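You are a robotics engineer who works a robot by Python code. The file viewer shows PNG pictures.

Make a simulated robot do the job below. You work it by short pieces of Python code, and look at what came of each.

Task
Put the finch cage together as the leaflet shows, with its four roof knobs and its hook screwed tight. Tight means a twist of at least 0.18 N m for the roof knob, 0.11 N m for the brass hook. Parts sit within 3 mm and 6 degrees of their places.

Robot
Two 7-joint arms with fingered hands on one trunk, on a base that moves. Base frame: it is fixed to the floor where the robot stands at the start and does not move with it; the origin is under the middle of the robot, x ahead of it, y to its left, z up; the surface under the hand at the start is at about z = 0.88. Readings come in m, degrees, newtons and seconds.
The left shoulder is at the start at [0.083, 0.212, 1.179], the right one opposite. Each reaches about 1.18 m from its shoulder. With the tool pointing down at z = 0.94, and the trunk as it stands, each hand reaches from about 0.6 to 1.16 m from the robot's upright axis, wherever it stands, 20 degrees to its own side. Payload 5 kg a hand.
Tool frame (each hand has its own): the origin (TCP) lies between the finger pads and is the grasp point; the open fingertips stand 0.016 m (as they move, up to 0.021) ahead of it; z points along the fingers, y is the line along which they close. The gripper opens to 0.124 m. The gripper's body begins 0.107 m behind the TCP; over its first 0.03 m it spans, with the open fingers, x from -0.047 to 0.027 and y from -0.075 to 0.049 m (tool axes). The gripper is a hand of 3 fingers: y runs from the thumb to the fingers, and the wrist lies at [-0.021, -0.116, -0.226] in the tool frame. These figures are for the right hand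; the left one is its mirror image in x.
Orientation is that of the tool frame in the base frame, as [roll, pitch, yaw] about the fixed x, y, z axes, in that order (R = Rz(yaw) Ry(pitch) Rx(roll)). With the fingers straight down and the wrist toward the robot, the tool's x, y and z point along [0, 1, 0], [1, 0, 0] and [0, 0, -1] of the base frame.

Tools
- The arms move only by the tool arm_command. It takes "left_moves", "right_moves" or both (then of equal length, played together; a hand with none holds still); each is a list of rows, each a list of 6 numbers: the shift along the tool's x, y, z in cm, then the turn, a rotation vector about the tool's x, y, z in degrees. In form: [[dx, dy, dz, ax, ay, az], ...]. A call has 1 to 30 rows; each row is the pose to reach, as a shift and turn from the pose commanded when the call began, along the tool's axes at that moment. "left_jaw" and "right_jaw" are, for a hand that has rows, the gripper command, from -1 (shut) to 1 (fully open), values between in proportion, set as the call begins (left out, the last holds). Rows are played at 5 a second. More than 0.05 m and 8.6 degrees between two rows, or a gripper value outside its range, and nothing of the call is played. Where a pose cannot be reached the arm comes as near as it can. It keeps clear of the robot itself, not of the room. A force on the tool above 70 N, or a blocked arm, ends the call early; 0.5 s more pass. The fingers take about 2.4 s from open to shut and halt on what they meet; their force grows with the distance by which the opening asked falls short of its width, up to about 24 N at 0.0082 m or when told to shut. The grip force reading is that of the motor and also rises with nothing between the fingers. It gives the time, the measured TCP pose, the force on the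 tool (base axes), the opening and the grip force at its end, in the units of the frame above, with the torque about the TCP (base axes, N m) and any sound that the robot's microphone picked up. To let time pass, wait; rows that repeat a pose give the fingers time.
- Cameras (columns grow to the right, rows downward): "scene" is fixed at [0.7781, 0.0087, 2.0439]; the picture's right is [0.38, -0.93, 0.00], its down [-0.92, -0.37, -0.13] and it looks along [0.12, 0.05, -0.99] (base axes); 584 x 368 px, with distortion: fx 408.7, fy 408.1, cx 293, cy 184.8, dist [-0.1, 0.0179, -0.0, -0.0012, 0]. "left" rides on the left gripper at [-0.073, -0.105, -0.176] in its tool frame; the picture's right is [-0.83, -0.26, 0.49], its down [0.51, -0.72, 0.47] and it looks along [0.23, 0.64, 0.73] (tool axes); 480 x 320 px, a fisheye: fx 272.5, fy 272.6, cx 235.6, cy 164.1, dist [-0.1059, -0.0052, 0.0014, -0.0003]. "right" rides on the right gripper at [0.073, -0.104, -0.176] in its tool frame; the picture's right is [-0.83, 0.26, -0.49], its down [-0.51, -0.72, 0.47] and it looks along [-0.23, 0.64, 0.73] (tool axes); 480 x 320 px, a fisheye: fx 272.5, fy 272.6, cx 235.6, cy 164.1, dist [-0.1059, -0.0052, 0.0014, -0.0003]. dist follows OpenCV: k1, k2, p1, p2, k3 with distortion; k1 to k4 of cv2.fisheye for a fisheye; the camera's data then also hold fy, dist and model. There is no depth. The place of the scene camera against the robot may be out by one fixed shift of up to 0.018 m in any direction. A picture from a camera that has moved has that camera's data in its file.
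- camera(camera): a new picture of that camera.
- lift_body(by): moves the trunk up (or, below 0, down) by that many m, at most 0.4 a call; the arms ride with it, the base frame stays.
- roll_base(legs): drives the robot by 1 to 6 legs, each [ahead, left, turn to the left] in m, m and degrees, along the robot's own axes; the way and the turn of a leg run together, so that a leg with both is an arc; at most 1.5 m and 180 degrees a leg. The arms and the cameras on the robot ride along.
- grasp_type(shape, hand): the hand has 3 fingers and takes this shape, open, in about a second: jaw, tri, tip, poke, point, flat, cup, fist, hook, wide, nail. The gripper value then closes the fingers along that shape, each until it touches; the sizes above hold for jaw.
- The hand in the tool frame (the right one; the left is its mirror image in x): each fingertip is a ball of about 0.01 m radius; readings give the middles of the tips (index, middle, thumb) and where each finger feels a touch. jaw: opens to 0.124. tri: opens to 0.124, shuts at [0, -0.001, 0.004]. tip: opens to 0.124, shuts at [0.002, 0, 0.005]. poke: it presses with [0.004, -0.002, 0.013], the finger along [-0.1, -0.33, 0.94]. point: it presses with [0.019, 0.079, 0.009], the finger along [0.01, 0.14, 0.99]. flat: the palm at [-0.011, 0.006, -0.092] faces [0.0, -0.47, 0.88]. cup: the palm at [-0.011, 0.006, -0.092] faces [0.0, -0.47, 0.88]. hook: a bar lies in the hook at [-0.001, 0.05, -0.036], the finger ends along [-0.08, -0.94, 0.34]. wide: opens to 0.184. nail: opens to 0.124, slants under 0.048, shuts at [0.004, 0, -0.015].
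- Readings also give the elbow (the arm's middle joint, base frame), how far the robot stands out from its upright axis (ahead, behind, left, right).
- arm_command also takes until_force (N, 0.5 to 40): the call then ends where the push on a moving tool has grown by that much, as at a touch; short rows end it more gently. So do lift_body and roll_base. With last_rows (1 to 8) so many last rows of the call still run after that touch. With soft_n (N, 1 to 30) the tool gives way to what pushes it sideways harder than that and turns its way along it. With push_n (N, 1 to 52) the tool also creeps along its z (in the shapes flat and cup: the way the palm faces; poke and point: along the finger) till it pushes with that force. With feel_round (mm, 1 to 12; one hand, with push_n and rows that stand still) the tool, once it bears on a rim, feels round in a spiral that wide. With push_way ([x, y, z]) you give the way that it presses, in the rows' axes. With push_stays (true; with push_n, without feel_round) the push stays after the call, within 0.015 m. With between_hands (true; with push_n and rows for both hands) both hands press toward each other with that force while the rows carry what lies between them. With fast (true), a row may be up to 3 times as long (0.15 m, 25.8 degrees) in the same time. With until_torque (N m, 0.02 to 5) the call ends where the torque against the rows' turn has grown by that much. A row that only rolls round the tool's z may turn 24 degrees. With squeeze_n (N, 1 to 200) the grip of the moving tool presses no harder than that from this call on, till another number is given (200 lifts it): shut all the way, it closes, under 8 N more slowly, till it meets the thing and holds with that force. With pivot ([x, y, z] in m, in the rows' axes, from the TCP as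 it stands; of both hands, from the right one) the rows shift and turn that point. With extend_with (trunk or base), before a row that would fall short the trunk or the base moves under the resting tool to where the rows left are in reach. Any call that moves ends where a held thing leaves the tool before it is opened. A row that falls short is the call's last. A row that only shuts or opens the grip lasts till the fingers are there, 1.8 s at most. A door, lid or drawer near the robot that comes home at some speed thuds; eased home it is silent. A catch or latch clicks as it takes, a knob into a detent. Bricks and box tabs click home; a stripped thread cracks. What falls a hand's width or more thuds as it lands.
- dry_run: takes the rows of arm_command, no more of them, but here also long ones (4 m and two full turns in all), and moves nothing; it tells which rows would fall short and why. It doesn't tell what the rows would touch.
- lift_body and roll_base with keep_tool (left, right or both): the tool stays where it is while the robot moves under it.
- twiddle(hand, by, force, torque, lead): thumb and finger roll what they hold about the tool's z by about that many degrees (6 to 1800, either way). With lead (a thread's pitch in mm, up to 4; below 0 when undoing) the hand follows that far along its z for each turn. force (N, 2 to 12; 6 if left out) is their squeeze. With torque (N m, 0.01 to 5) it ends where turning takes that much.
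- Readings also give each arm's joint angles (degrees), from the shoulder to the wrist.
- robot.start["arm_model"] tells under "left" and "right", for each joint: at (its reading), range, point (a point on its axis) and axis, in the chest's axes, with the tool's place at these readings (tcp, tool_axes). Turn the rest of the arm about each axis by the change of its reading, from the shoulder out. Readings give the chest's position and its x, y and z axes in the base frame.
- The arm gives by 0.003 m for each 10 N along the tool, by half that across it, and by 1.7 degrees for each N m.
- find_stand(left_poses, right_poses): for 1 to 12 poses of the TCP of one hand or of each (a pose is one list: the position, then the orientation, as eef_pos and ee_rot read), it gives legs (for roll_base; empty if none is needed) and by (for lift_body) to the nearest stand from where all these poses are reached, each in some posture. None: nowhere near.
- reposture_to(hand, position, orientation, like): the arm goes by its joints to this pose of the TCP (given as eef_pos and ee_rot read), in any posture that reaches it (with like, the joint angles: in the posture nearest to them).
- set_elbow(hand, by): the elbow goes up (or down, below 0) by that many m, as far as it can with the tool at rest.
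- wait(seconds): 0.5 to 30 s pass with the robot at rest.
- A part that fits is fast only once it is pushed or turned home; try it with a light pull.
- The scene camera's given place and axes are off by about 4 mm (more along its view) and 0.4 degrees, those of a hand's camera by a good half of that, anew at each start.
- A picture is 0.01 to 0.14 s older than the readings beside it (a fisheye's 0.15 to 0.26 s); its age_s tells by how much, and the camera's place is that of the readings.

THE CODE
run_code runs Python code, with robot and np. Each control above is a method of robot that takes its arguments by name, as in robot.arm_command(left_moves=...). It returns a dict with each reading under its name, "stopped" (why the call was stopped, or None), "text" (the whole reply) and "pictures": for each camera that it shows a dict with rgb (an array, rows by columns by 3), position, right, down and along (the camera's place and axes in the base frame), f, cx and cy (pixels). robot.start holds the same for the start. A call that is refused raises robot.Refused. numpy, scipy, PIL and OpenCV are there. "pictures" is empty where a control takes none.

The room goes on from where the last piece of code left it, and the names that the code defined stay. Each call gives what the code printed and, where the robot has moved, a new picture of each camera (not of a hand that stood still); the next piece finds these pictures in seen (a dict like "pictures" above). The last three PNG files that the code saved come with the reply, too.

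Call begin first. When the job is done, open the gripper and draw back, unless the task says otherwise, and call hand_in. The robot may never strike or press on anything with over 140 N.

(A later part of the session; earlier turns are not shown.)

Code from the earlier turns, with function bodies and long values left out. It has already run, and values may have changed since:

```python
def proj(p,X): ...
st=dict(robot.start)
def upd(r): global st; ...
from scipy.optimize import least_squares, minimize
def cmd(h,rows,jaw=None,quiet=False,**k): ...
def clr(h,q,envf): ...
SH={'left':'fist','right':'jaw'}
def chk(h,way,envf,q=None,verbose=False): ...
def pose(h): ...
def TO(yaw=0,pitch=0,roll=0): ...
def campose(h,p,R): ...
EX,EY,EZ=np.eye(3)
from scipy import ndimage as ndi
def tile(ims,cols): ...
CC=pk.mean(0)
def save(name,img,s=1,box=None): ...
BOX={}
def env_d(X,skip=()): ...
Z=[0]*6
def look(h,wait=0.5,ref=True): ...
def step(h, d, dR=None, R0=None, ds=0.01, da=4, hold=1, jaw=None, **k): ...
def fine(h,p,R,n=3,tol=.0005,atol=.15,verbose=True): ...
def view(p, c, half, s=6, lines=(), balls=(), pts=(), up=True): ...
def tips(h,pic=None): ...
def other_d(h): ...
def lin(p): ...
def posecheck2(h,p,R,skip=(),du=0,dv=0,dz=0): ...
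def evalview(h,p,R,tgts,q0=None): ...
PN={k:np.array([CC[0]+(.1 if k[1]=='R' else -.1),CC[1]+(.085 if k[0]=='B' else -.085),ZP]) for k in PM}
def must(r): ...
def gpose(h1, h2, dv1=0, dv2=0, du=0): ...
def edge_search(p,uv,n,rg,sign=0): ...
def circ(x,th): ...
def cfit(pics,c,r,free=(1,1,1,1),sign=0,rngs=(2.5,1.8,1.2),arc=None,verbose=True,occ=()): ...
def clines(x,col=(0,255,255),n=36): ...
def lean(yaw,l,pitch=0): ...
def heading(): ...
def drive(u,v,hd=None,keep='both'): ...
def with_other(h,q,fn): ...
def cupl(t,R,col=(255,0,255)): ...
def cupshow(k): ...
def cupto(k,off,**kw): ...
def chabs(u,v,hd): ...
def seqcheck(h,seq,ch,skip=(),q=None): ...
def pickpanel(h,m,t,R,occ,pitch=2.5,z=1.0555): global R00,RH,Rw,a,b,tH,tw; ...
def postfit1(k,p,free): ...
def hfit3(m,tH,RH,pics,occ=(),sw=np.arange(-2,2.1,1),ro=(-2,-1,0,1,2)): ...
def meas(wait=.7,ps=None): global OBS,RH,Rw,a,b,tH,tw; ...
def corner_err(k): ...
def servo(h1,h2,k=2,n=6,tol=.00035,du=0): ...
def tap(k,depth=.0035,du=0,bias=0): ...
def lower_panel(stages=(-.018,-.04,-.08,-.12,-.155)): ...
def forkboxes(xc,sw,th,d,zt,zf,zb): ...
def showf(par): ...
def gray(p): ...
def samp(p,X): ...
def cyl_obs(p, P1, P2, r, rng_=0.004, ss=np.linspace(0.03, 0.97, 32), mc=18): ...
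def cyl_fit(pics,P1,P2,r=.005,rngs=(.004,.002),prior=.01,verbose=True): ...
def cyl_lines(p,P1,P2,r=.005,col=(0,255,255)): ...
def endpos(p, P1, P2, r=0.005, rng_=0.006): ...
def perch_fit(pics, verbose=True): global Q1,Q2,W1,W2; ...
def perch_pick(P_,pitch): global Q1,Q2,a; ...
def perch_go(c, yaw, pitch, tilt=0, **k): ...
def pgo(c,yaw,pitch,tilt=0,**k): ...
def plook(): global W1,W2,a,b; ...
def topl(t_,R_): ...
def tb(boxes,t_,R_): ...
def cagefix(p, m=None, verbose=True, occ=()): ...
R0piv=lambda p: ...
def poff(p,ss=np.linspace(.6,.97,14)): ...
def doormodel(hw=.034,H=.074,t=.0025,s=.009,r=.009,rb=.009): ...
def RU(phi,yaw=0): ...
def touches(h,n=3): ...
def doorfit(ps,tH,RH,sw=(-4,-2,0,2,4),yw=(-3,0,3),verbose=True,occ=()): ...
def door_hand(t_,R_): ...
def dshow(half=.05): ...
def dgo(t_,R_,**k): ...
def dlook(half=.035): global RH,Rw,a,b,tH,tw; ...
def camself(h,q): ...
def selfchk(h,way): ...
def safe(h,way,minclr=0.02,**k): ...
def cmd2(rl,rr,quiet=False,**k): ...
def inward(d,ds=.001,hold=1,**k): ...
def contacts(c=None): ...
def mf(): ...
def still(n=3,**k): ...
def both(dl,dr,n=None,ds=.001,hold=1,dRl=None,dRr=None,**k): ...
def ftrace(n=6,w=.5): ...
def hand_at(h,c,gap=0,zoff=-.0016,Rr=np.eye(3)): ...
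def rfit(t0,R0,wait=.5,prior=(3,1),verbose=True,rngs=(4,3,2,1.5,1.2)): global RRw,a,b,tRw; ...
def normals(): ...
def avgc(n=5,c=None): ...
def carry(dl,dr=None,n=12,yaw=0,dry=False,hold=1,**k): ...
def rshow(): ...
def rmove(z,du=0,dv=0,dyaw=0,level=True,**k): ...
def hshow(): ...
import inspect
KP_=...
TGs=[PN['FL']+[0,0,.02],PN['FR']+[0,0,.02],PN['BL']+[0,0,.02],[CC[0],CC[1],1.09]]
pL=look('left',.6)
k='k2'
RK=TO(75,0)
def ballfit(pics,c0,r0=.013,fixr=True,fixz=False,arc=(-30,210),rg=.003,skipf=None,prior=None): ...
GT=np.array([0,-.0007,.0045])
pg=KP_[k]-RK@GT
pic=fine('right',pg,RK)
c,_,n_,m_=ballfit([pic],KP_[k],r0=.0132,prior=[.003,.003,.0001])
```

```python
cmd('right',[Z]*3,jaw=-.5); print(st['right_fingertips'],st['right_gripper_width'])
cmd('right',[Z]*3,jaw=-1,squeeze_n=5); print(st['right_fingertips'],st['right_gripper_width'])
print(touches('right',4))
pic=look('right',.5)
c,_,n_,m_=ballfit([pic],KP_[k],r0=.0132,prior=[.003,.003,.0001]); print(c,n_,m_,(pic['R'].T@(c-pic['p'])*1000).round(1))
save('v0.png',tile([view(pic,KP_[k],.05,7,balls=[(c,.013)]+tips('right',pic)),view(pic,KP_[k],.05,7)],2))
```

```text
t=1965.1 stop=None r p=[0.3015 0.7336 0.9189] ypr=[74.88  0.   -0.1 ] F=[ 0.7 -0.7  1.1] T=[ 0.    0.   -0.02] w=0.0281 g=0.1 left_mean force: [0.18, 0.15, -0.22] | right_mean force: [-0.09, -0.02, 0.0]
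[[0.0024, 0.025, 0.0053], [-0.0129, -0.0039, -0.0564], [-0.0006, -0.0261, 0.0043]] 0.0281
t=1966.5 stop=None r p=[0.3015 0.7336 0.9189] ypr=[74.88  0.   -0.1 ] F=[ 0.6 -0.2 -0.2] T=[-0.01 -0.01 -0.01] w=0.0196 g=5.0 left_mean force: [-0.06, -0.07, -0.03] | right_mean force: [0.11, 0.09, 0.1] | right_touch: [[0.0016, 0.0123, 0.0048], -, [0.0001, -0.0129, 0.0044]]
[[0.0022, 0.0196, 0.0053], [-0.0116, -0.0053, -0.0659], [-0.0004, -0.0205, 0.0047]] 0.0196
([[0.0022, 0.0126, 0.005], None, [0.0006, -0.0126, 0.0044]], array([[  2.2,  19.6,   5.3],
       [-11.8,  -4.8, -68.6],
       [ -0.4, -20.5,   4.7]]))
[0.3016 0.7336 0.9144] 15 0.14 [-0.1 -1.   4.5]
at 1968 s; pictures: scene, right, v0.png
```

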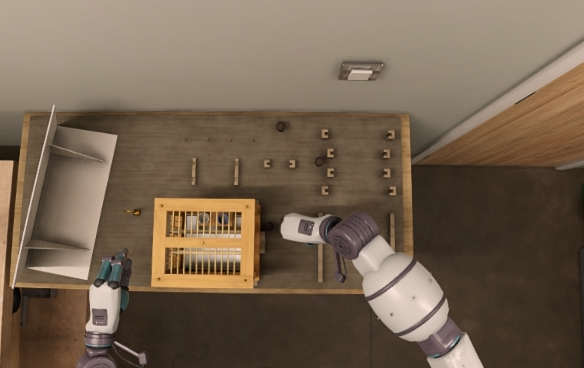

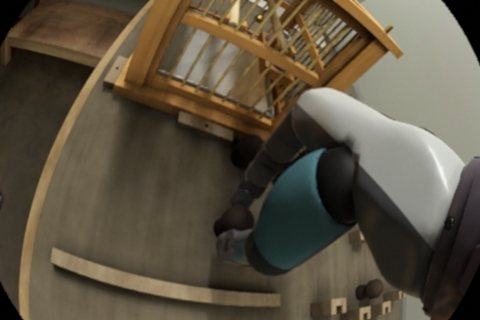

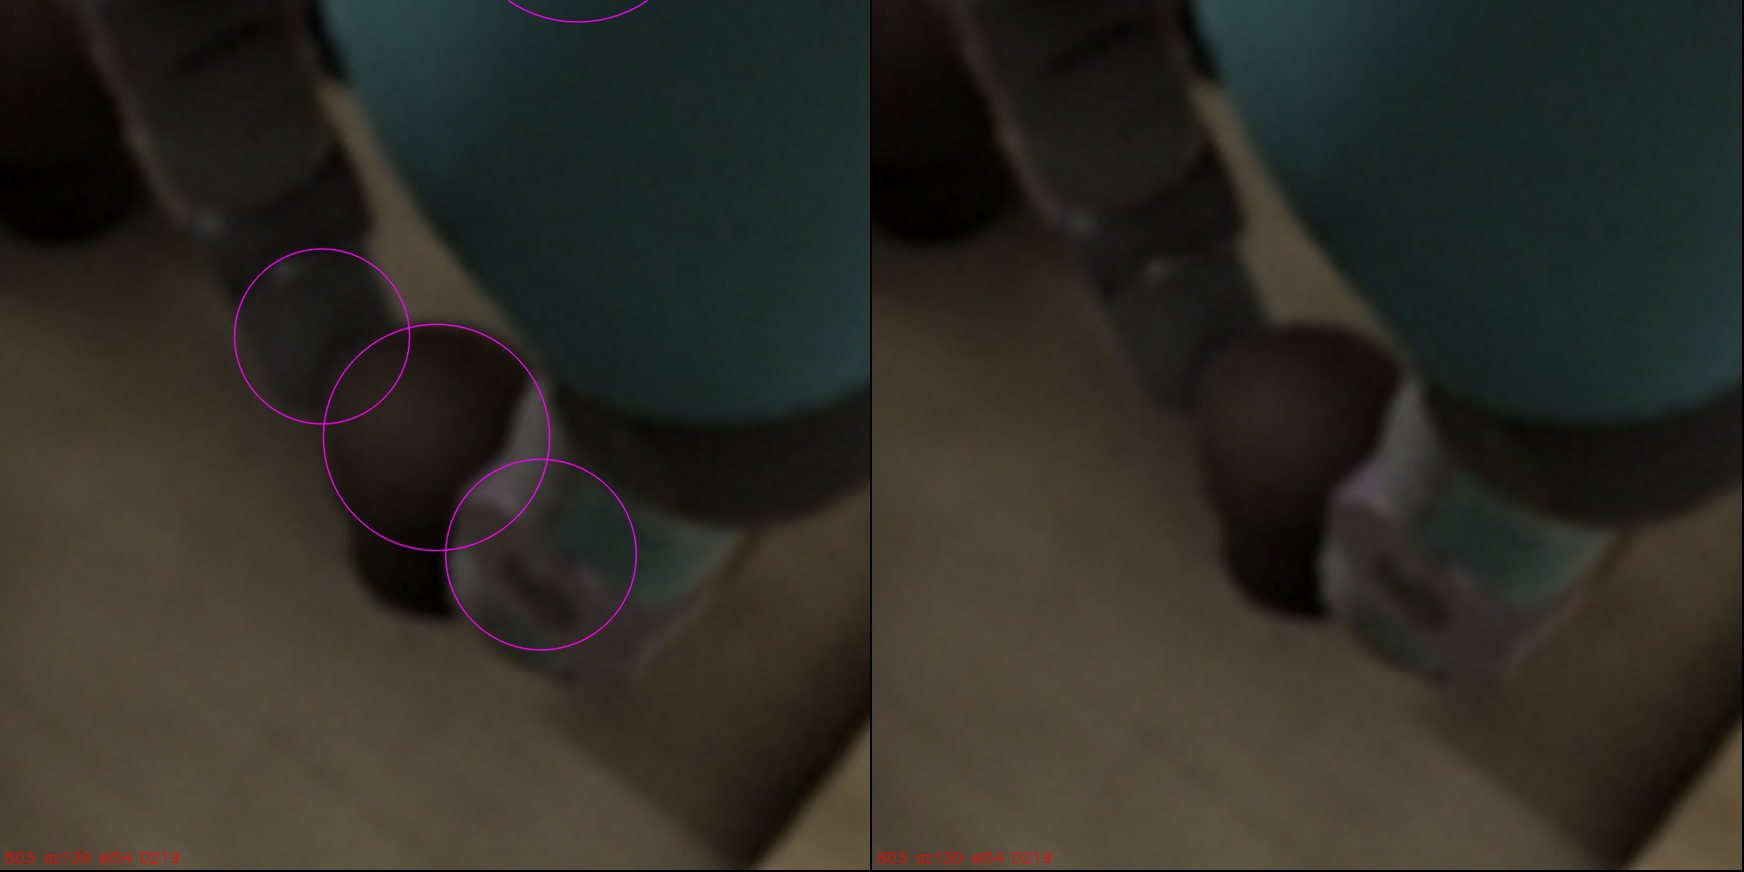

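```python
def tch(h,n=4):
    T_=[];F_=[]
    for i in range(n):
        upd(robot.arm_command(**{h+'_moves':[Z]})); t=st.get(h+'_touch')
        if t and isinstance(t[0],list) and isinstance(t[2],list): T_.append([t[0],t[2]])
        F_.append([st[h+'_fingertips'][0],st[h+'_fingertips'][2]])
    T_=(np.mean(T_,0)*1000).round(1).tolist() if T_ else None
    print('t',st['time'],'touch',T_,'tips',(np.mean(F_,0)*1000).round(1).tolist(),'w',st[h+'_gripper_width'],'g',st[h+'_grip_force']); return T_
def kin(pic,c0):
    c,_,n_,m_=ballfit([pic],pic['p']+pic['R']@c0,r0=.0132,prior=[.003,.003,.0001],arc=(60,200)); return (pic['R'].T@(c-pic['p'])*1000).round(1),n_,m_
step('right',[0,0,.004],ds=.002)
for i in range(3):
    tch('right'); pic=look('right',3); print(kin(pic,GT))
save('v0.png',tile([view(pic,pic['p']+pic['R']@GT,.04,7,balls=[(pic['p']+pic['R']@GT,.013)])],1))
```

```text
t=1968.9 stop=None r p=[0.3012 0.7343 0.9229] ypr=[74.78  0.   -0.1 ] F=[ 0.4 -0.5  0. ] T=[ 0.03 -0.    0.  ] w=0.0196 g=5.0 right_touch: [[0.0019, 0.0126, 0.0042], -, [0.0, -0.0131, 0.004]]
t 1970.1 touch [[2.2, 13.1, 5.4], [-0.4, -13.1, 4.1]] tips [[2.2, 19.6, 5.3], [-0.4, -20.5, 4.7]] w 0.0196 g 5.2
(array([ 0.1, -1.1,  4.5]), 11, np.float64(0.06))
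t 1974.3 touch [[2.1, 13.3, 4.9], [1.4, -13.0, 2.9]] tips [[2.2, 19.6, 5.3], [1.0, -20.1, 3.5]] w 0.0212 g 5.3
(array([ 0. , -1.1,  4.5]), 11, np.float64(0.11))
t 1978.5 touch [[2.0, 13.3, 5.1], [1.4, -13.1, 4.1]] tips [[2.2, 19.6, 5.3], [1.4, -21.5, 3.3]] w 0.0207 g 4.8
(array([-0.5, -1.3,  4.5]), 10, np.float64(0.11))
at 1982 s; pictures: scene, right, v0.png
```

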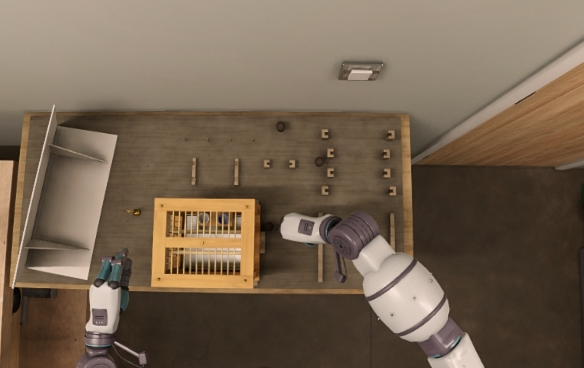

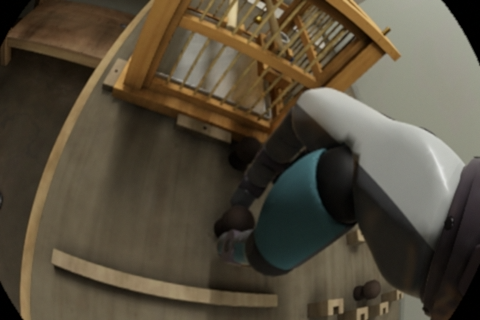

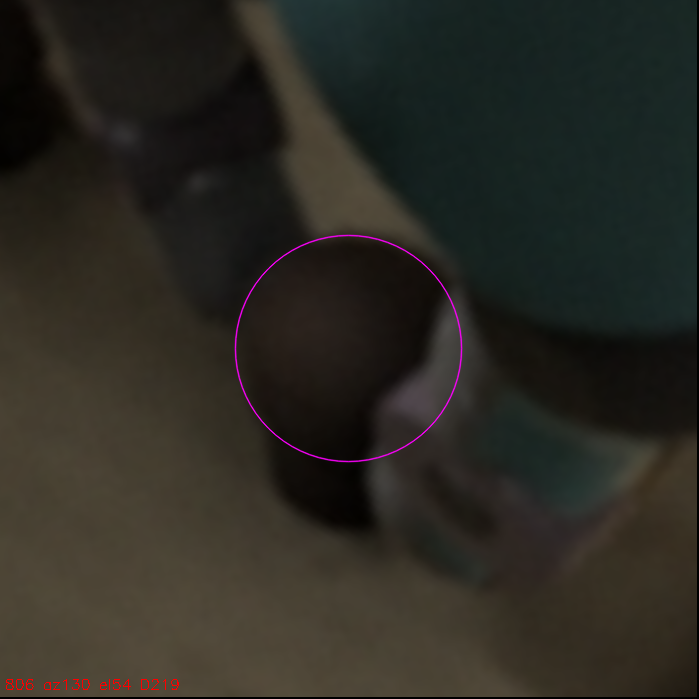

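```python
r=step('right',[0,0,-.0045],ds=.0015,until_force=1.5)
cmd('right',[Z]*4,jaw=-.35)
pic=look('right',.6)
c,_,n_,m_=ballfit([pic],KP_[k],r0=.0132,prior=[.003,.003,.0001]); print(c,n_,m_); KP_[k]=c
GT=np.array([.0013,-.0004,.0042])
pic=fine('right',c-RK@GT,RK,tol=.0004)
c,_,n_,m_=ballfit([pic],KP_[k],r0=.0132,prior=[.003,.003,.0001]); print(c,n_,m_,(pic['R'].T@(c-pic['p'])*1000).round(1))
cmd('right',[Z]*3,jaw=-.5,quiet=True); cmd('right',[Z]*3,jaw=-1,squeeze_n=5)
step('right',[0,0,.004],ds=.002)
for i in range(3):
    tch('right'); pic=look('right',3); print(kin(pic,GT))
save('v0.png',tile([view(pic,pic['p']+pic['R']@GT,.04,7,balls=[(pic['p']+pic['R']@GT,.013)])],1))
```

```text
t=1983.0 stop=TOUCH row 4  r p=[0.3009 0.7336 0.9183] ypr=[74.88  0.   -0.1 ] F=[ 0.5 -0.2  0. ] T=[-0.01 -0.04  0.  ] w=0.0217 g=5.0 right_touch: [[0.0023, 0.0132, 0.0049], -, [0.0012, -0.0127, 0.0026]]
t=1985.0 stop=None r p=[0.301  0.7337 0.9182] ypr=[74.88  0.   -0.1 ] F=[-0.3  0.   0. ] T=[-0.    0.02  0.  ] w=0.0387 g=0.1 left_mean force: [-0.03, -0.08, 0.15] | right_mean force: [0.13, 0.05, 0.18]
[0.3019 0.7335 0.9144] 24 0.17
fine right pic811 it3 err [-0.37  0.21  0.42] [ 0.32  0.22 -0.02] lm 2
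[0.3022 0.7335 0.9144] 24 0.17 [ 1.  -0.3  3.8]
t=1992.5 stop=None r p=[0.3037 0.7338 0.9186] ypr=[75.08 -0.3   0.4 ] F=[ 0.3 -0.3  0.8] T=[0.01 0.01 0.01] w=0.0166 g=5.1 left_mean force: [-0.12, -0.04, 0.15] | right_mean force: [0.02, 0.0, 0.13] | right_touch: [[0.0005, 0.0123, 0.0058], -, [0.0003, -0.0132, 0.0039]]
t=1993.4 stop=None r p=[0.3015 0.7343 0.9231] ypr=[75.08 -0.3   0.4 ] F=[ 0.3 -1.3 -0.4] T=[ 0.01  0.03 -0.02] w=0.0158 g=4.7 right_touch: [[0.0014, 0.0123, 0.0065], -, [0.0001, -0.0129, 0.003]]
t 1994.5 touch [[1.4, 12.0, 6.3], [0.5, -13.1, 3.9]] tips [[1.9, 18.4, 5.8], [0.2, -22.2, 3.5]] w 0.0164 g 5.1
(array([ 1. , -1.8,  4.2]), 11, np.float64(0.06))
t 1998.7 touch [[1.8, 12.1, 5.7], [0.8, -13.0, 3.8]] tips [[1.9, 18.4, 5.8], [0.9, -21.4, 3.9]] w 0.0164 g 5.3
(array([ 1. , -1.7,  4.2]), 11, np.float64(0.07))
t 2002.9 touch [[2.1, 12.1, 6.0], [1.1, -13.1, 4.0]] tips [[1.9, 18.4, 5.8], [0.9, -21.4, 3.9]] w 0.0164 g 4.9
(array([ 0.9, -1.8,  4.2]), 11, np.float64(0.13))
at 2006 s; pictures: scene, right, v0.png
```

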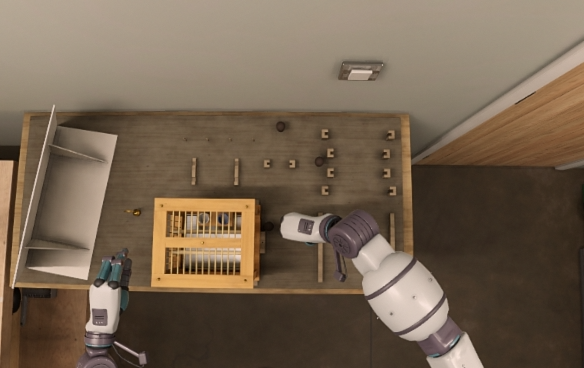

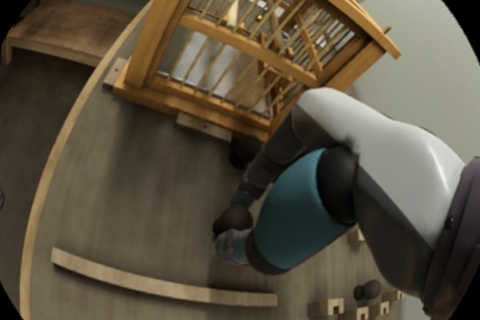

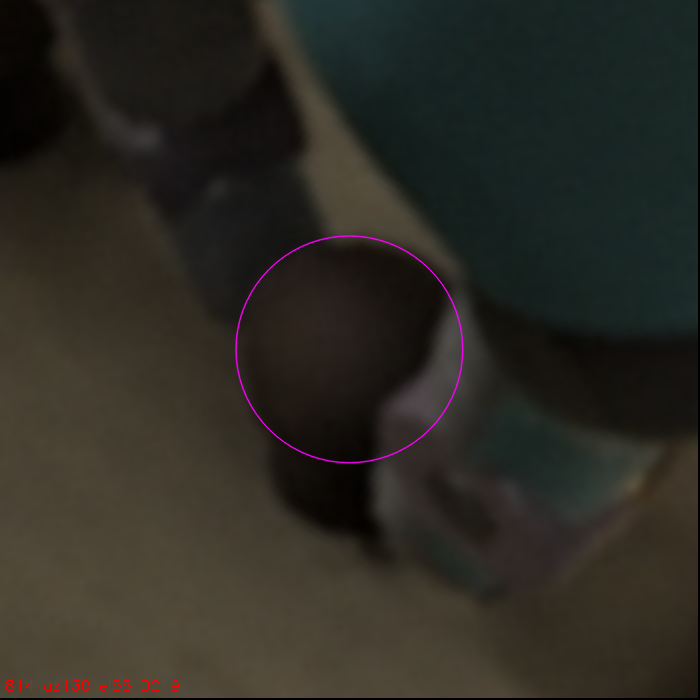

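```python
KH_=np.array([.001,-.0012,.0045]); HKB=.022; ZR=1.0815
def kat(rod,zb,R=None):
    R=RK if R is None else R
    return np.array([*rod[:2],zb+HKB])-R@KH_
RODS={k_:np.array([*PN[k_][:2],1.0925]) for k_ in PN}; rod=RODS['FL']
p0=pose('right')[0]
way=[(p0+[0,0,.04],RK),([p0[0],p0[1]-.03,1.16],RK),(kat(rod,1.135),RK)]
print(chk('right',[(np.array(a_,float),b_) for a_,b_ in [(p0+[0,0,.04],RK)]],other_d('right')))
BOX.pop('k2',None)
must(safe('right',way,minclr=.012))
must(step('right',kat(rod,1.103)-pose('right')[0],ds=.01))
pic=look('right',.6); pL=look('left',0); tch('right',2); print(kin(pic,KH_),pic['nlm'],pL['nlm'])
def kshow(rod,c=None,name='v0.png'):
    c=pic['p']+pic['R']@KH_ if c is None else c; ims=[]
    for p in(pL,pic): ims.append(view(p,rod+[0,0,.012],.036,8*np.linalg.norm(p['position']-rod)/.17,balls=[(c,.013)],pts=[rod,c-[0,0,HKB],[*rod[:2],ZR]]))
    save(name,tile(ims,2))
kshow(rod)
```

```text
((np.float64(-0.0), 0), np.float64(0.0), array([ 76.,  27., -74.,  72.,  93., -59., -41.]))
t=2011.3 stop=None r p=[-0.0237  0.6188  1.1603] ypr=[75.08  0.2  -0.3 ] F=[-0.3 -1.6 -0.4] T=[ 0.   -0.02  0.03] w=0.0176 g=4.6 right_touch: [[0.0019, 0.0131, 0.0063], -, [0.0006, -0.0121, 0.0041]]
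   clr plan (np.float64(0.031), 3) now (np.float64(0.029), 3) q [90.9, 4.5, -77.4, 79.9, 81.8, -63.1, -3.6]
t=2013.2 stop=None r p=[-0.0211  0.6186  1.1307] ypr=[75.08  0.2  -0.3 ] F=[-0.5 -1.   0.1] T=[-0.   -0.01  0.  ] w=0.0176 g=5.3 right_touch: [[0.0017, 0.0129, 0.0061], -, [0.0015, -0.0129, 0.0039]]
t 2014.4 touch [[2.3, 12.8, 6.3], [1.5, -13.0, 3.8]] tips [[2.0, 20.0, 5.8], [1.7, -20.9, 4.9]] w 0.0176 g 5.2
(array([ 0.7, -1.1,  4.5]), 11, np.float64(0.16)) 1 1
at 2014 s; pictures: scene, right, v0.png
```

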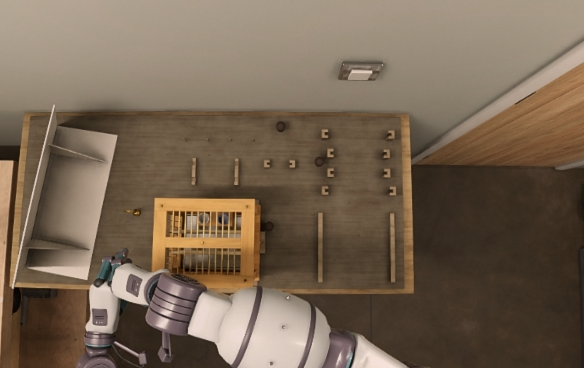

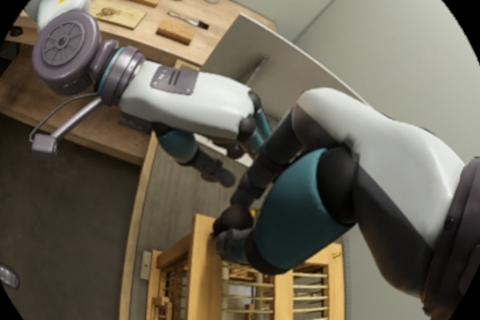

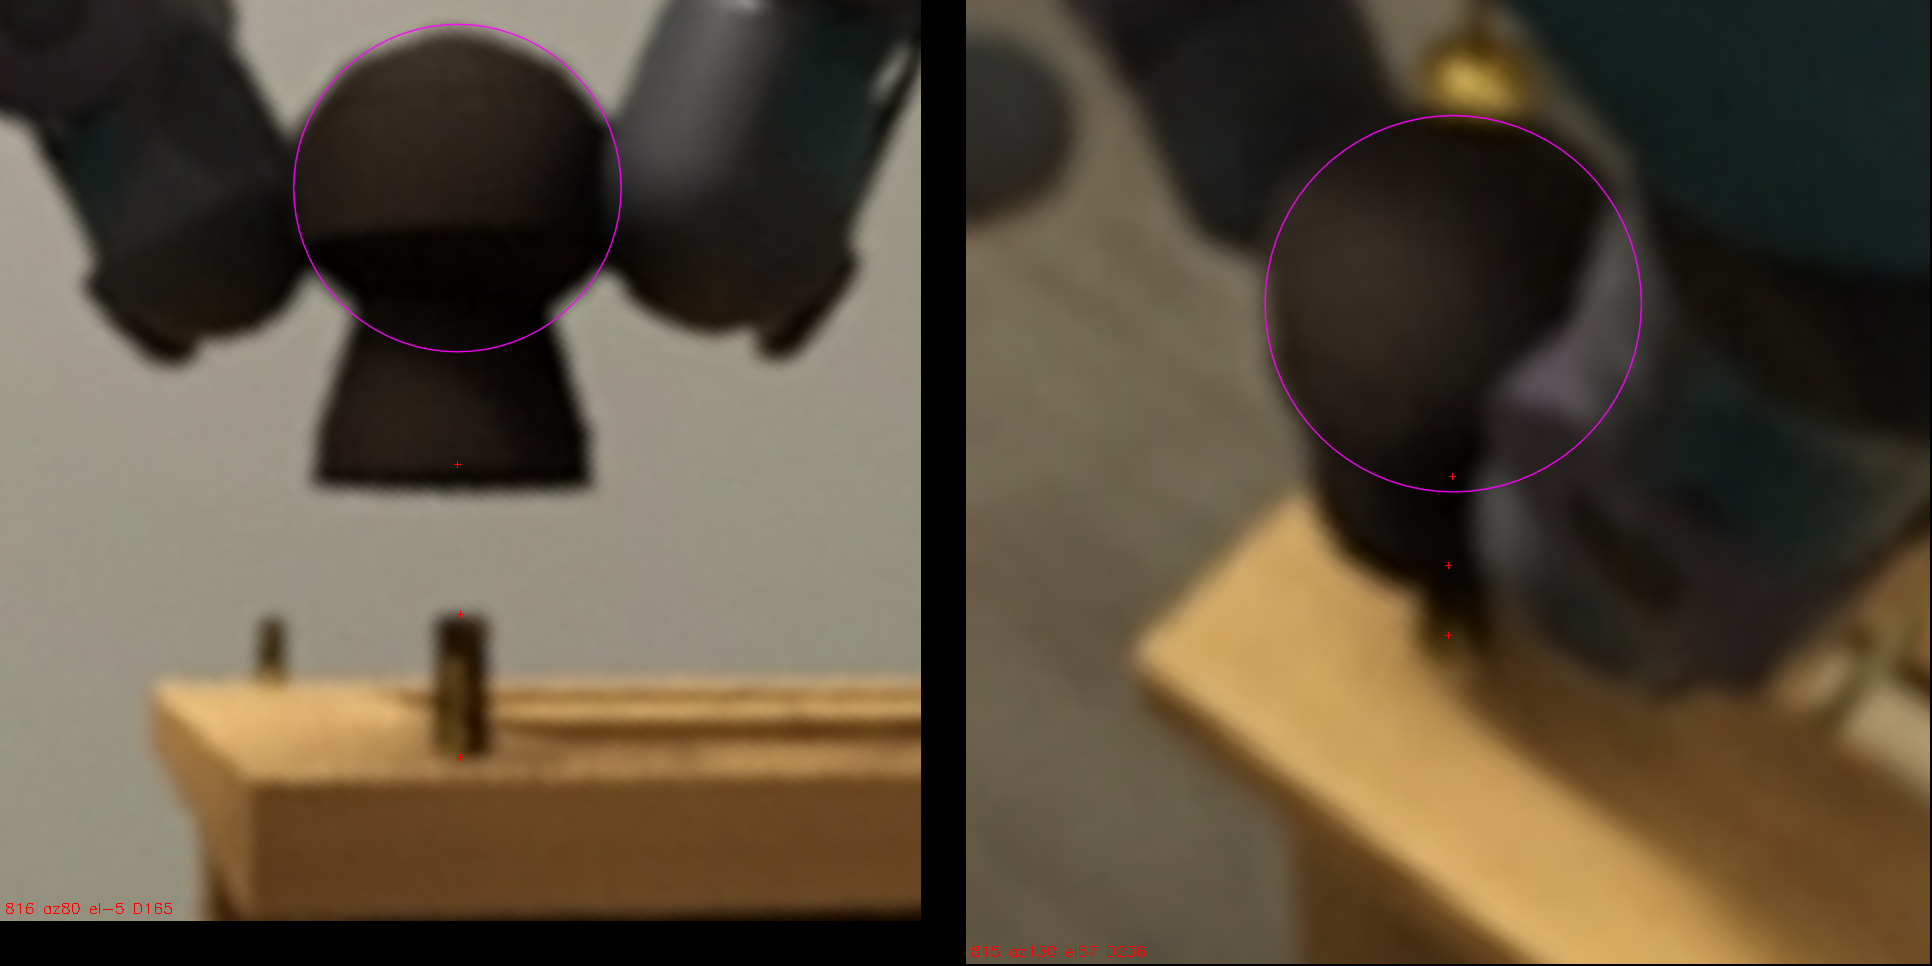

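```python
HKB=.0236
c=pic['p']+pic['R']@KH_; print((c-rod)*1000)
step('right',[.0007,rod[1]-c[1],-.0075],ds=.003)
pic=look('right',.6); pL=look('left',0); c=pic['p']+pic['R']@KH_; print((c-rod-[0,0,HKB])*1000)
kshow(rod)
```

```text
[-0.1327  0.7194 33.7651]
t=2015.3 stop=None r p=[-0.0205  0.6174  1.1235] ypr=[75.08  0.3  -0.3 ] F=[ 0.9  0.6 -0.1] T=[ 0.02 -0.01 -0.01] w=0.0176 g=5.2 right_touch: [[0.0018, 0.0127, 0.0065], -, [0.0017, -0.0132, 0.0041]]
[ 0.2332 -0.5476  3.2435]
at 2016 s; pictures: scene, right, v0.png
```

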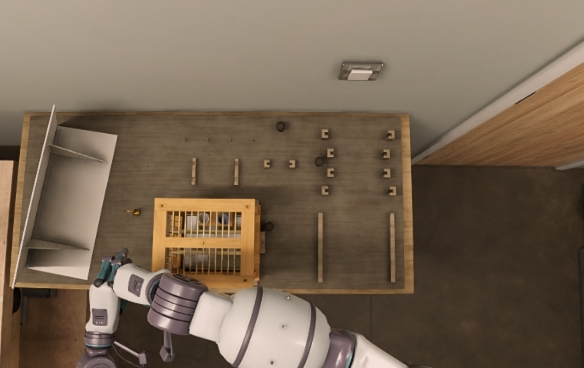

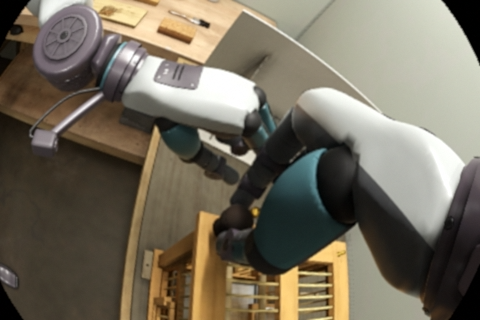

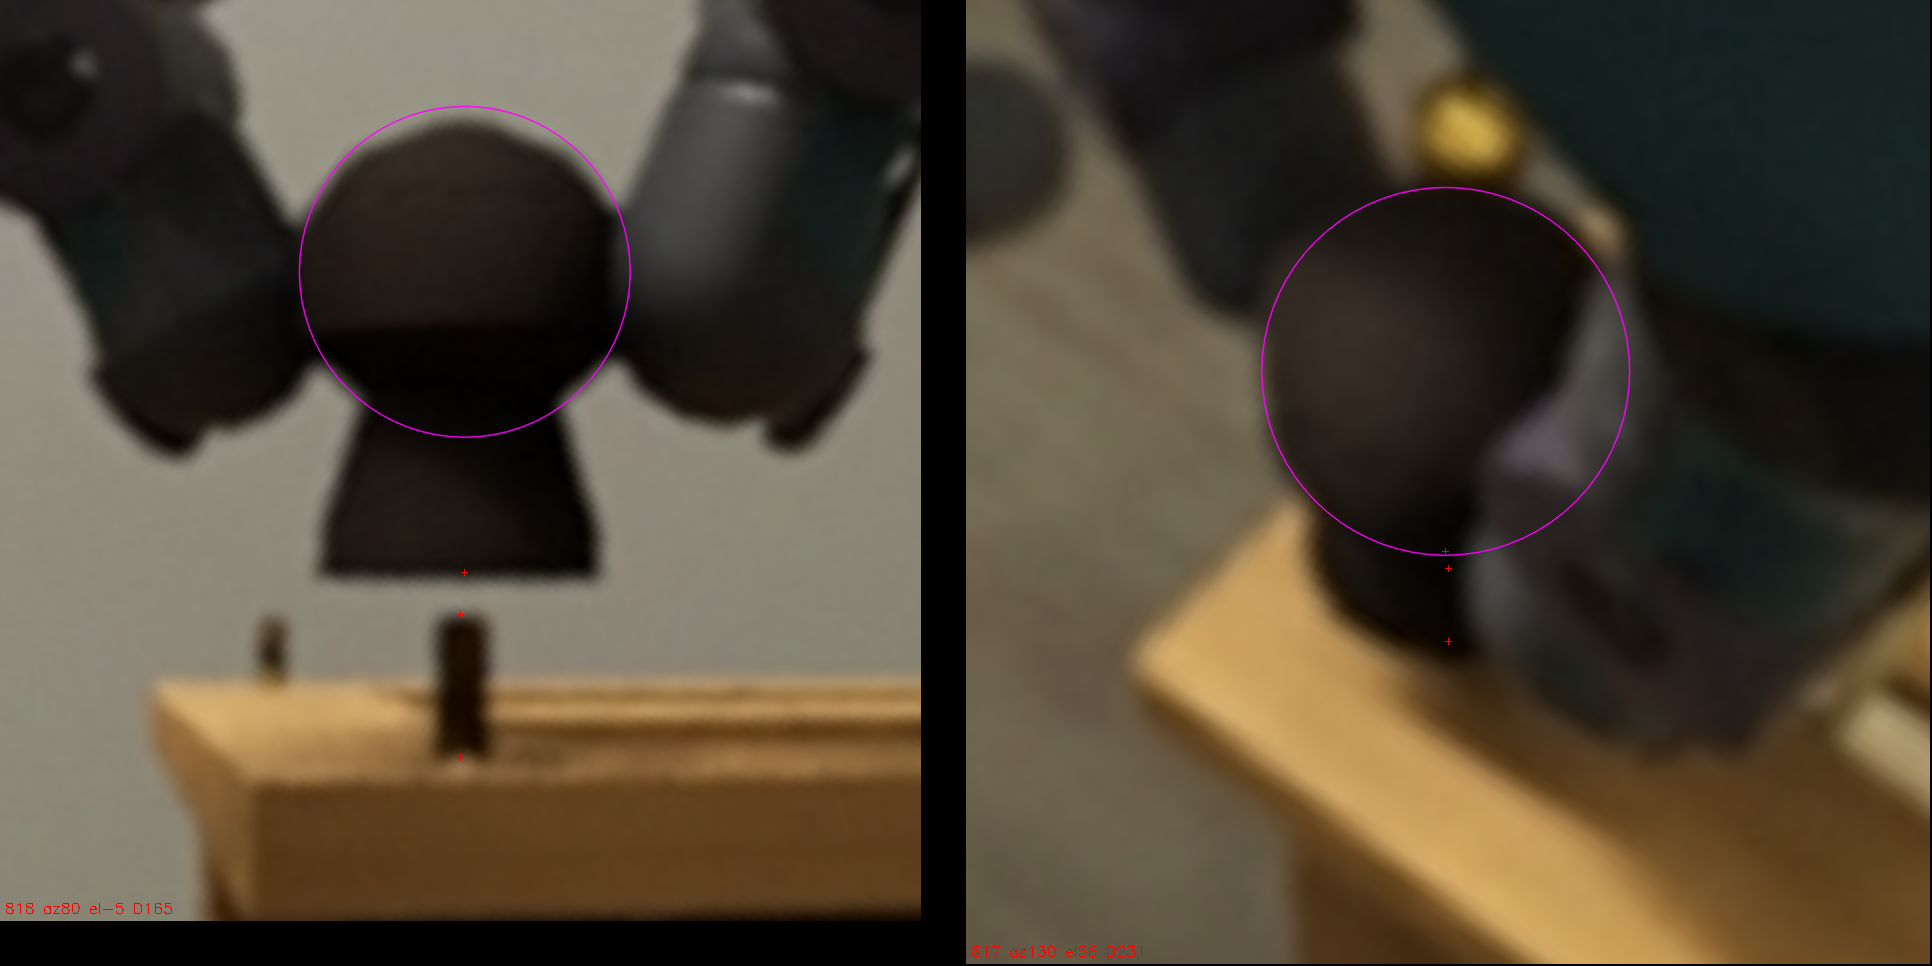

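```python
r=step('right',[0,.0003,-.012],ds=.0008,until_force=1.5)
pic=look('right',.6); pL=look('left',0); c=pic['p']+pic['R']@KH_; print((c-rod-[0,0,HKB])*1000, mf()); tch('right',2)
kshow(rod)
```

```text
t=2019.4 stop=TOUCH row 15  r p=[-0.021   0.6172  1.1125] ypr=[75.08  0.2  -0.3 ] F=[-0.4 -0.5 -0.6] T=[-0.01  0.01  0.  ] w=0.0177 g=4.9 right_touch: [[0.0019, 0.0127, 0.0063], -, [0.0009, -0.0127, 0.004]]
[ 0.2931 -0.5078 -8.3009] (array([ 0.05, -0.56, -0.21]), array([-0.02, -1.11, -0.05]))
t 2020.5 touch [[1.8, 13.8, 6.5], [0.6, -13.4, 3.9]] tips [[2.0, 20.0, 5.8], [0.0, -21.2, 4.8]] w 0.0177 g 5.1
at 2021 s; pictures: scene, right, v0.png
```

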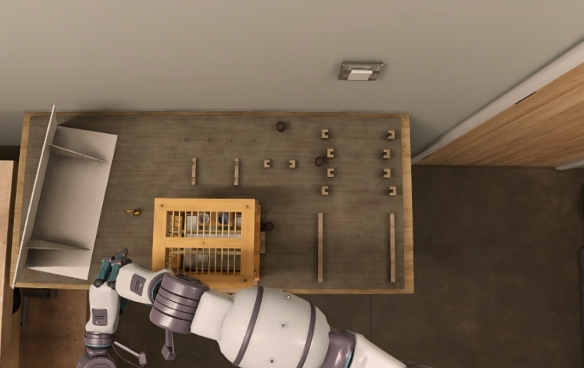

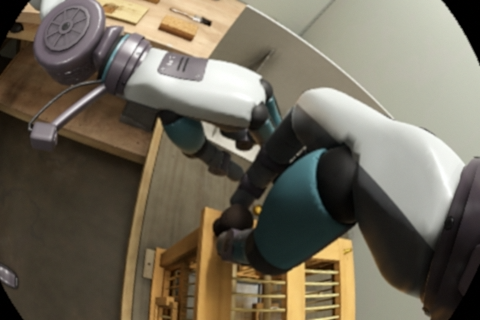

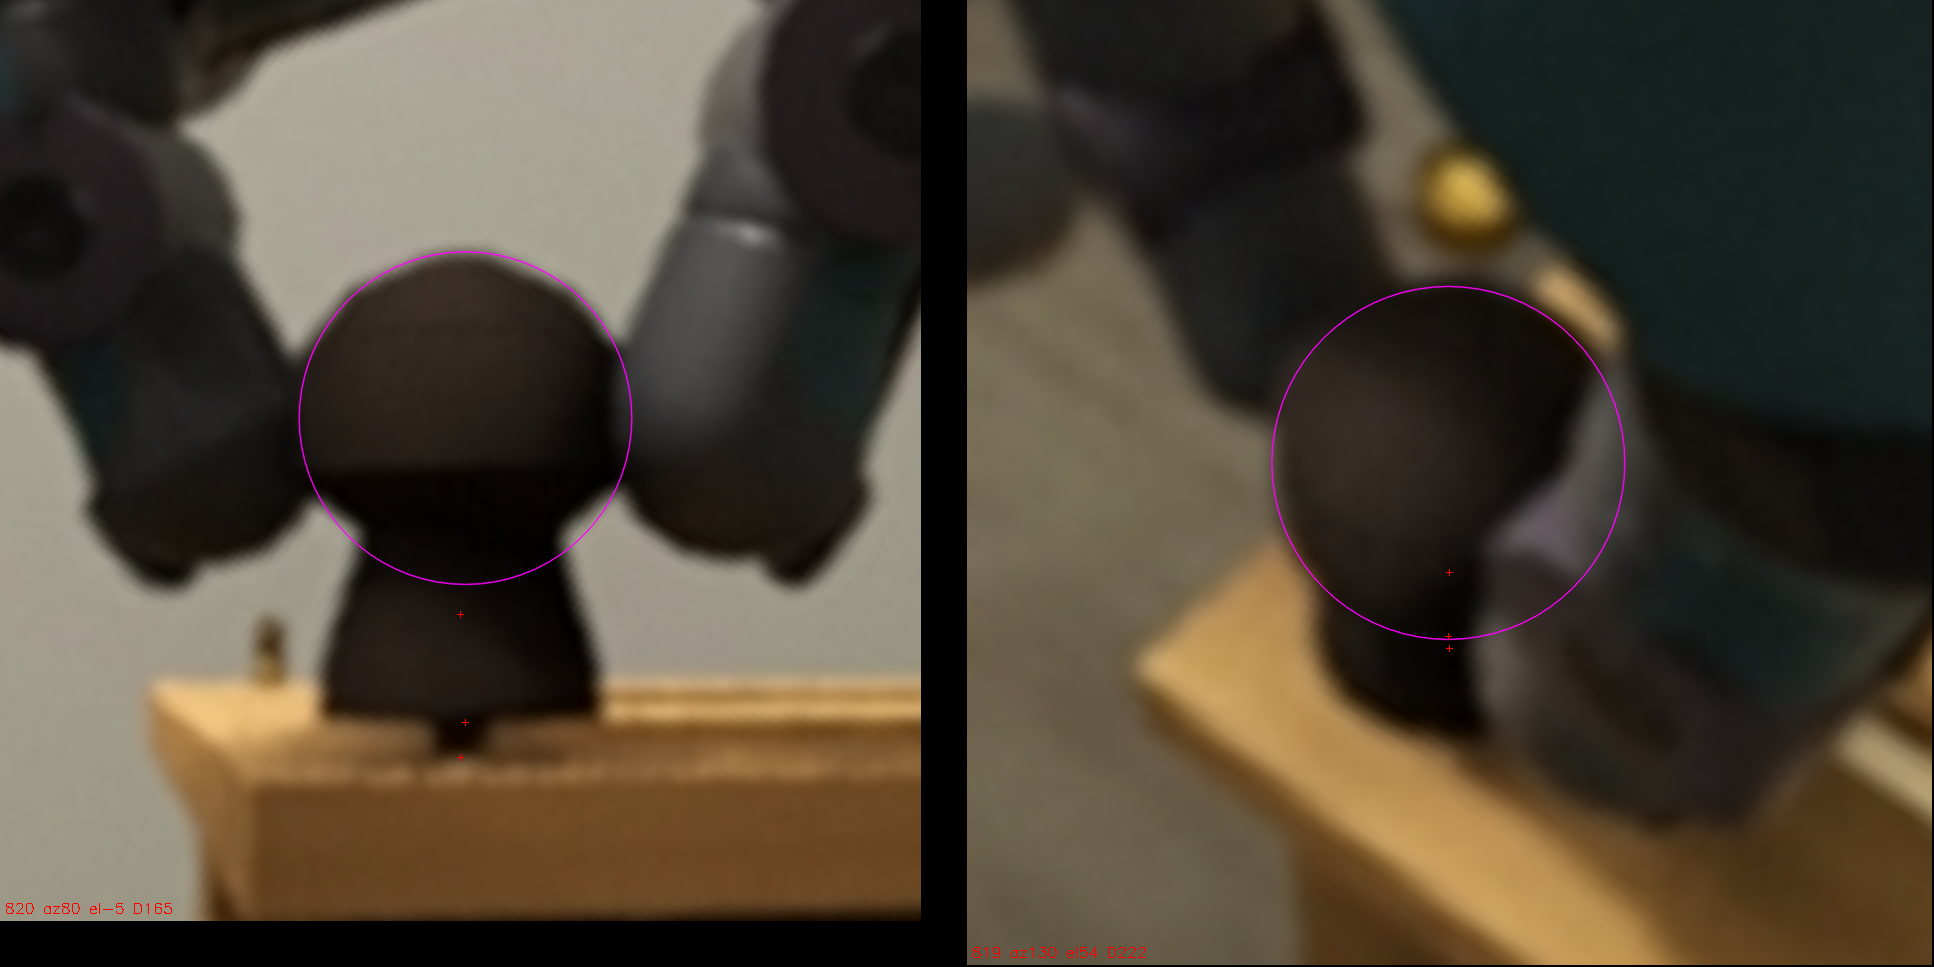

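```python
r=step('right',[0,0,-.003],ds=.0005,until_force=2.0)
pic=look('right',.6); pL=look('left',0); c=pic['p']+pic['R']@KH_; print((c-rod-[0,0,HKB])*1000, mf()); tch('right',2)
def ktop(p,rod,z0):
    # height of the knob's top in a level view
    zs=z0+np.linspace(-.004,.004,81); G_=lin(p).mean(2); d=rod-p['position']; a_=np.cross(d,EZ); a_/=np.linalg.norm(a_); I=0
    for o in(-.002,-.001,0,.001,.002):
        g=proj(p,np.array([[*rod[:2],z] for z in zs])+a_*o); I=I+ndi.map_coordinates(G_,[g[:,1],g[:,0]],order=3)
    G=I[6:]-I[:-6]; return round(zs[G.argmax()+3],4)
print('top',ktop(pL,rod,c[2]+.012))
kshow(rod)
```

```text
t=2021.7 stop=TOUCH row 3  r p=[-0.021   0.6172  1.1125] ypr=[75.08  0.2  -0.3 ] F=[-0.7 -0.5  0.7] T=[-0.05 -0.01 -0.01] w=0.0178 g=5.5 right_touch: [[0.0027, 0.0128, 0.0054], -, [0.0004, -0.0133, 0.0038]]
[ 0.1788 -0.4795 -8.4304] (array([-0.17,  0.02, -0.03]), array([-0.67, -1.12,  0.18]))
t 2022.8 touch [[1.9, 13.0, 5.9], [0.7, -13.3, 4.0]] tips [[2.0, 20.0, 5.8], [0.0, -21.2, 4.8]] w 0.0178 g 4.7
top 1.1208
at 2023 s; pictures: scene, v0.png
```

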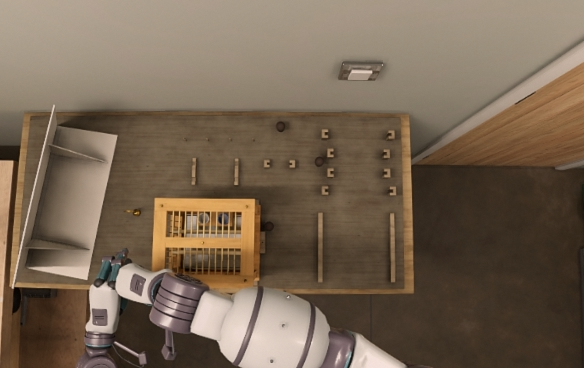

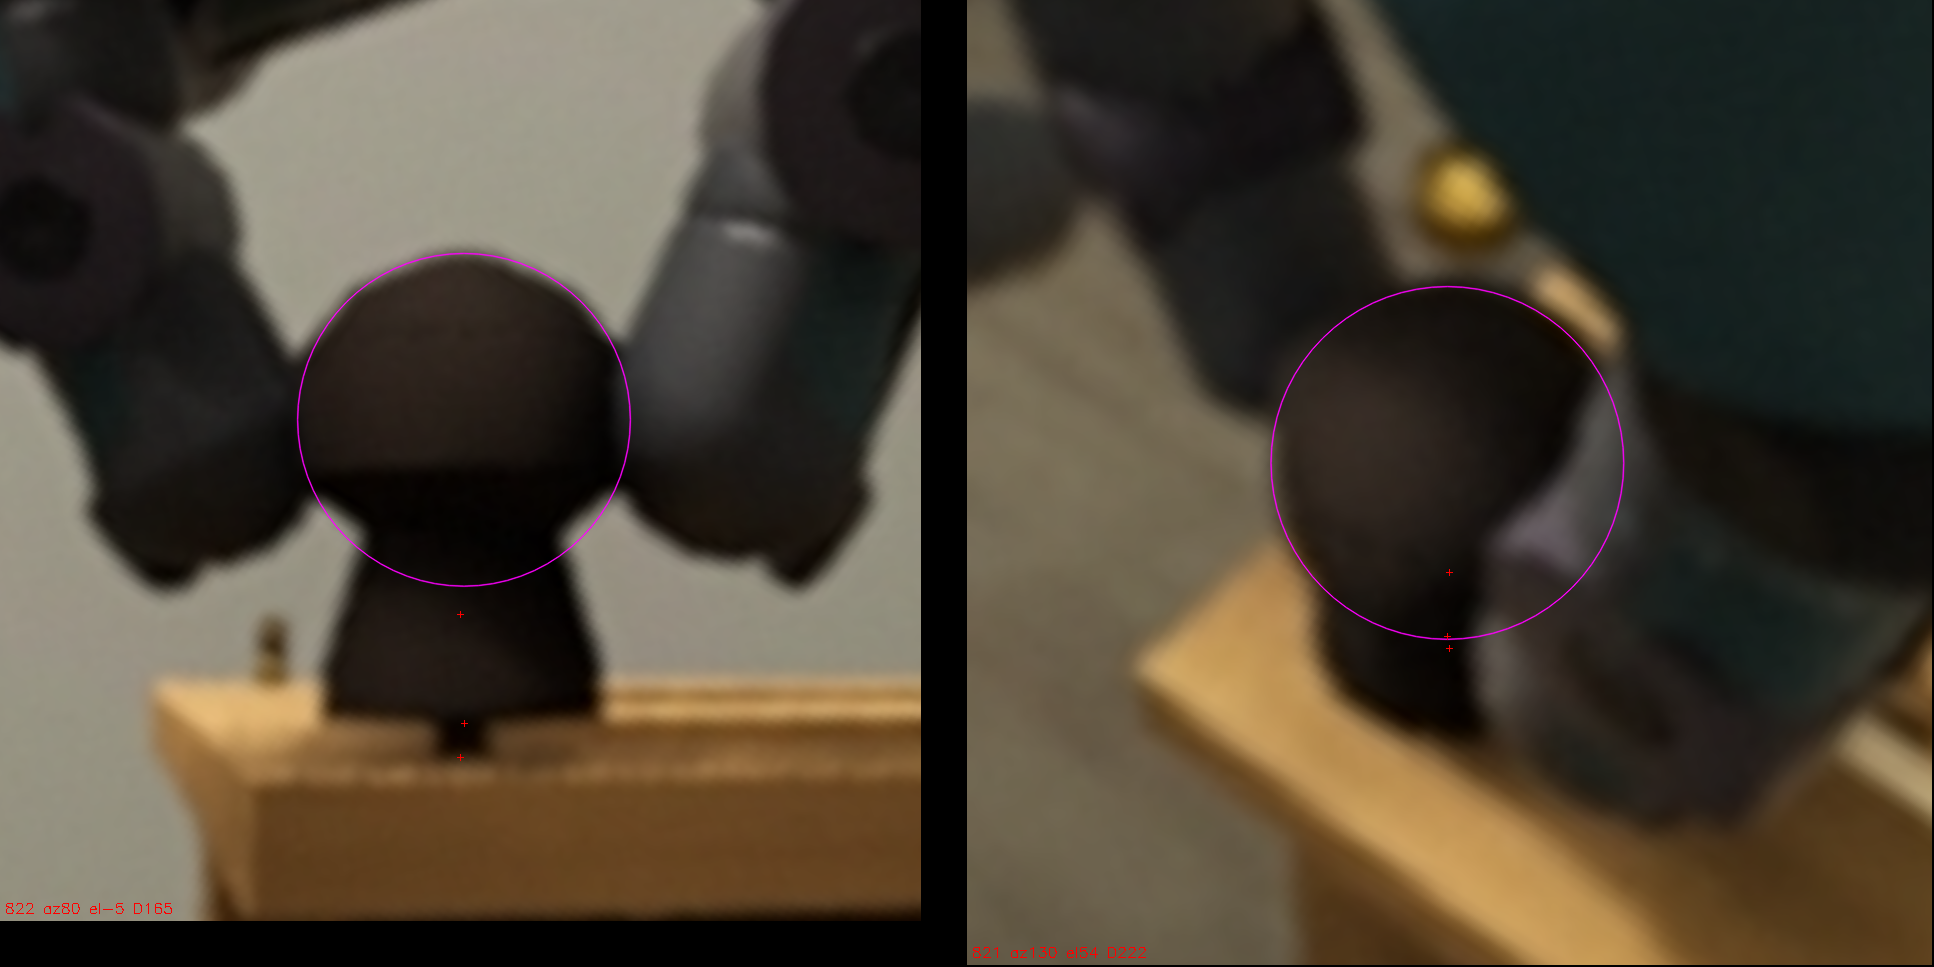

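```python
r=upd(robot.twiddle(hand='right',by=360,force=5,torque=.08,lead=1.0)); print(r['text'])
pic=look('right',.6); pL=look('left',0); c=pic['p']+pic['R']@KH_; print((c-rod-[0,0,HKB])*1000, mf())
print('top',ktop(pL,rod,c[2]+.012))
kshow(rod)
```

```text
time: 2043.3
left_eef_pos: [0.5741, 0.3455, 1.0591]
left_ee_rot: [130.0, -0.3, 108.4]
left_wrist_force: [0.0, -0.4, 0.1]
left_ft_torque: [-0.02, -0.01, -0.03]
left_gripper_width: 0.018
left_grip_force: 0.0
left_shape: tip
left_fingertips: [[-0.0024, 0.0192, 0.0048], [0.0129, -0.004, -0.0569], [0.0004, -0.0197, 0.0039]]
left_joint angles: [77.3, 78.1, -100.3, 116.4, -41.6, -46.3, 123.0]
left_elbow: [-0.0364, 0.4135, 1.3153]
right_eef_pos: [0.5698, 0.2439, 1.1126]
right_ee_rot: [179.8, 0.3, -173.7]
right_wrist_force: [0.1, 0.7, 0.1]
right_ft_torque: [-0.01, 0.02, -0.03]
right_gripper_width: 0.0194
right_grip_force: 0.0
right_shape: tip
right_fingertips: [[0.0102, 0.0219, 0.0059], [-0.0135, -0.0041, -0.06], [-0.008, -0.0229, 0.0037]]
right_joint angles: [87.9, 5.1, -79.4, 80.2, 79.7, -60.2, -4.1]
right_elbow: [0.5881, -0.3132, 1.2889]
trunk travel left (down, up): [-0.555, 0.008]
robot x, y, heading: [0.059, -0.2681, 19.6]
stands out: [0.719, 0.26, 0.755, 0.298]
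chest position: [0.0499, -0.2671, 1.375]
chest axes: [[0.9321, 0.3279, -0.1539], [-0.3318, 0.9433, -0.0001], [0.1452, 0.0512, 0.9881]]
fingers rolled: 360.0
strokes: 10
[ 0.6183  0.2668 -8.6717] (array([ 0.3 , -0.04,  0.03]), array([-0.01,  0.27, -0.17]))
top 1.1195
at 2044 s; pictures: scene, right, v0.png
```

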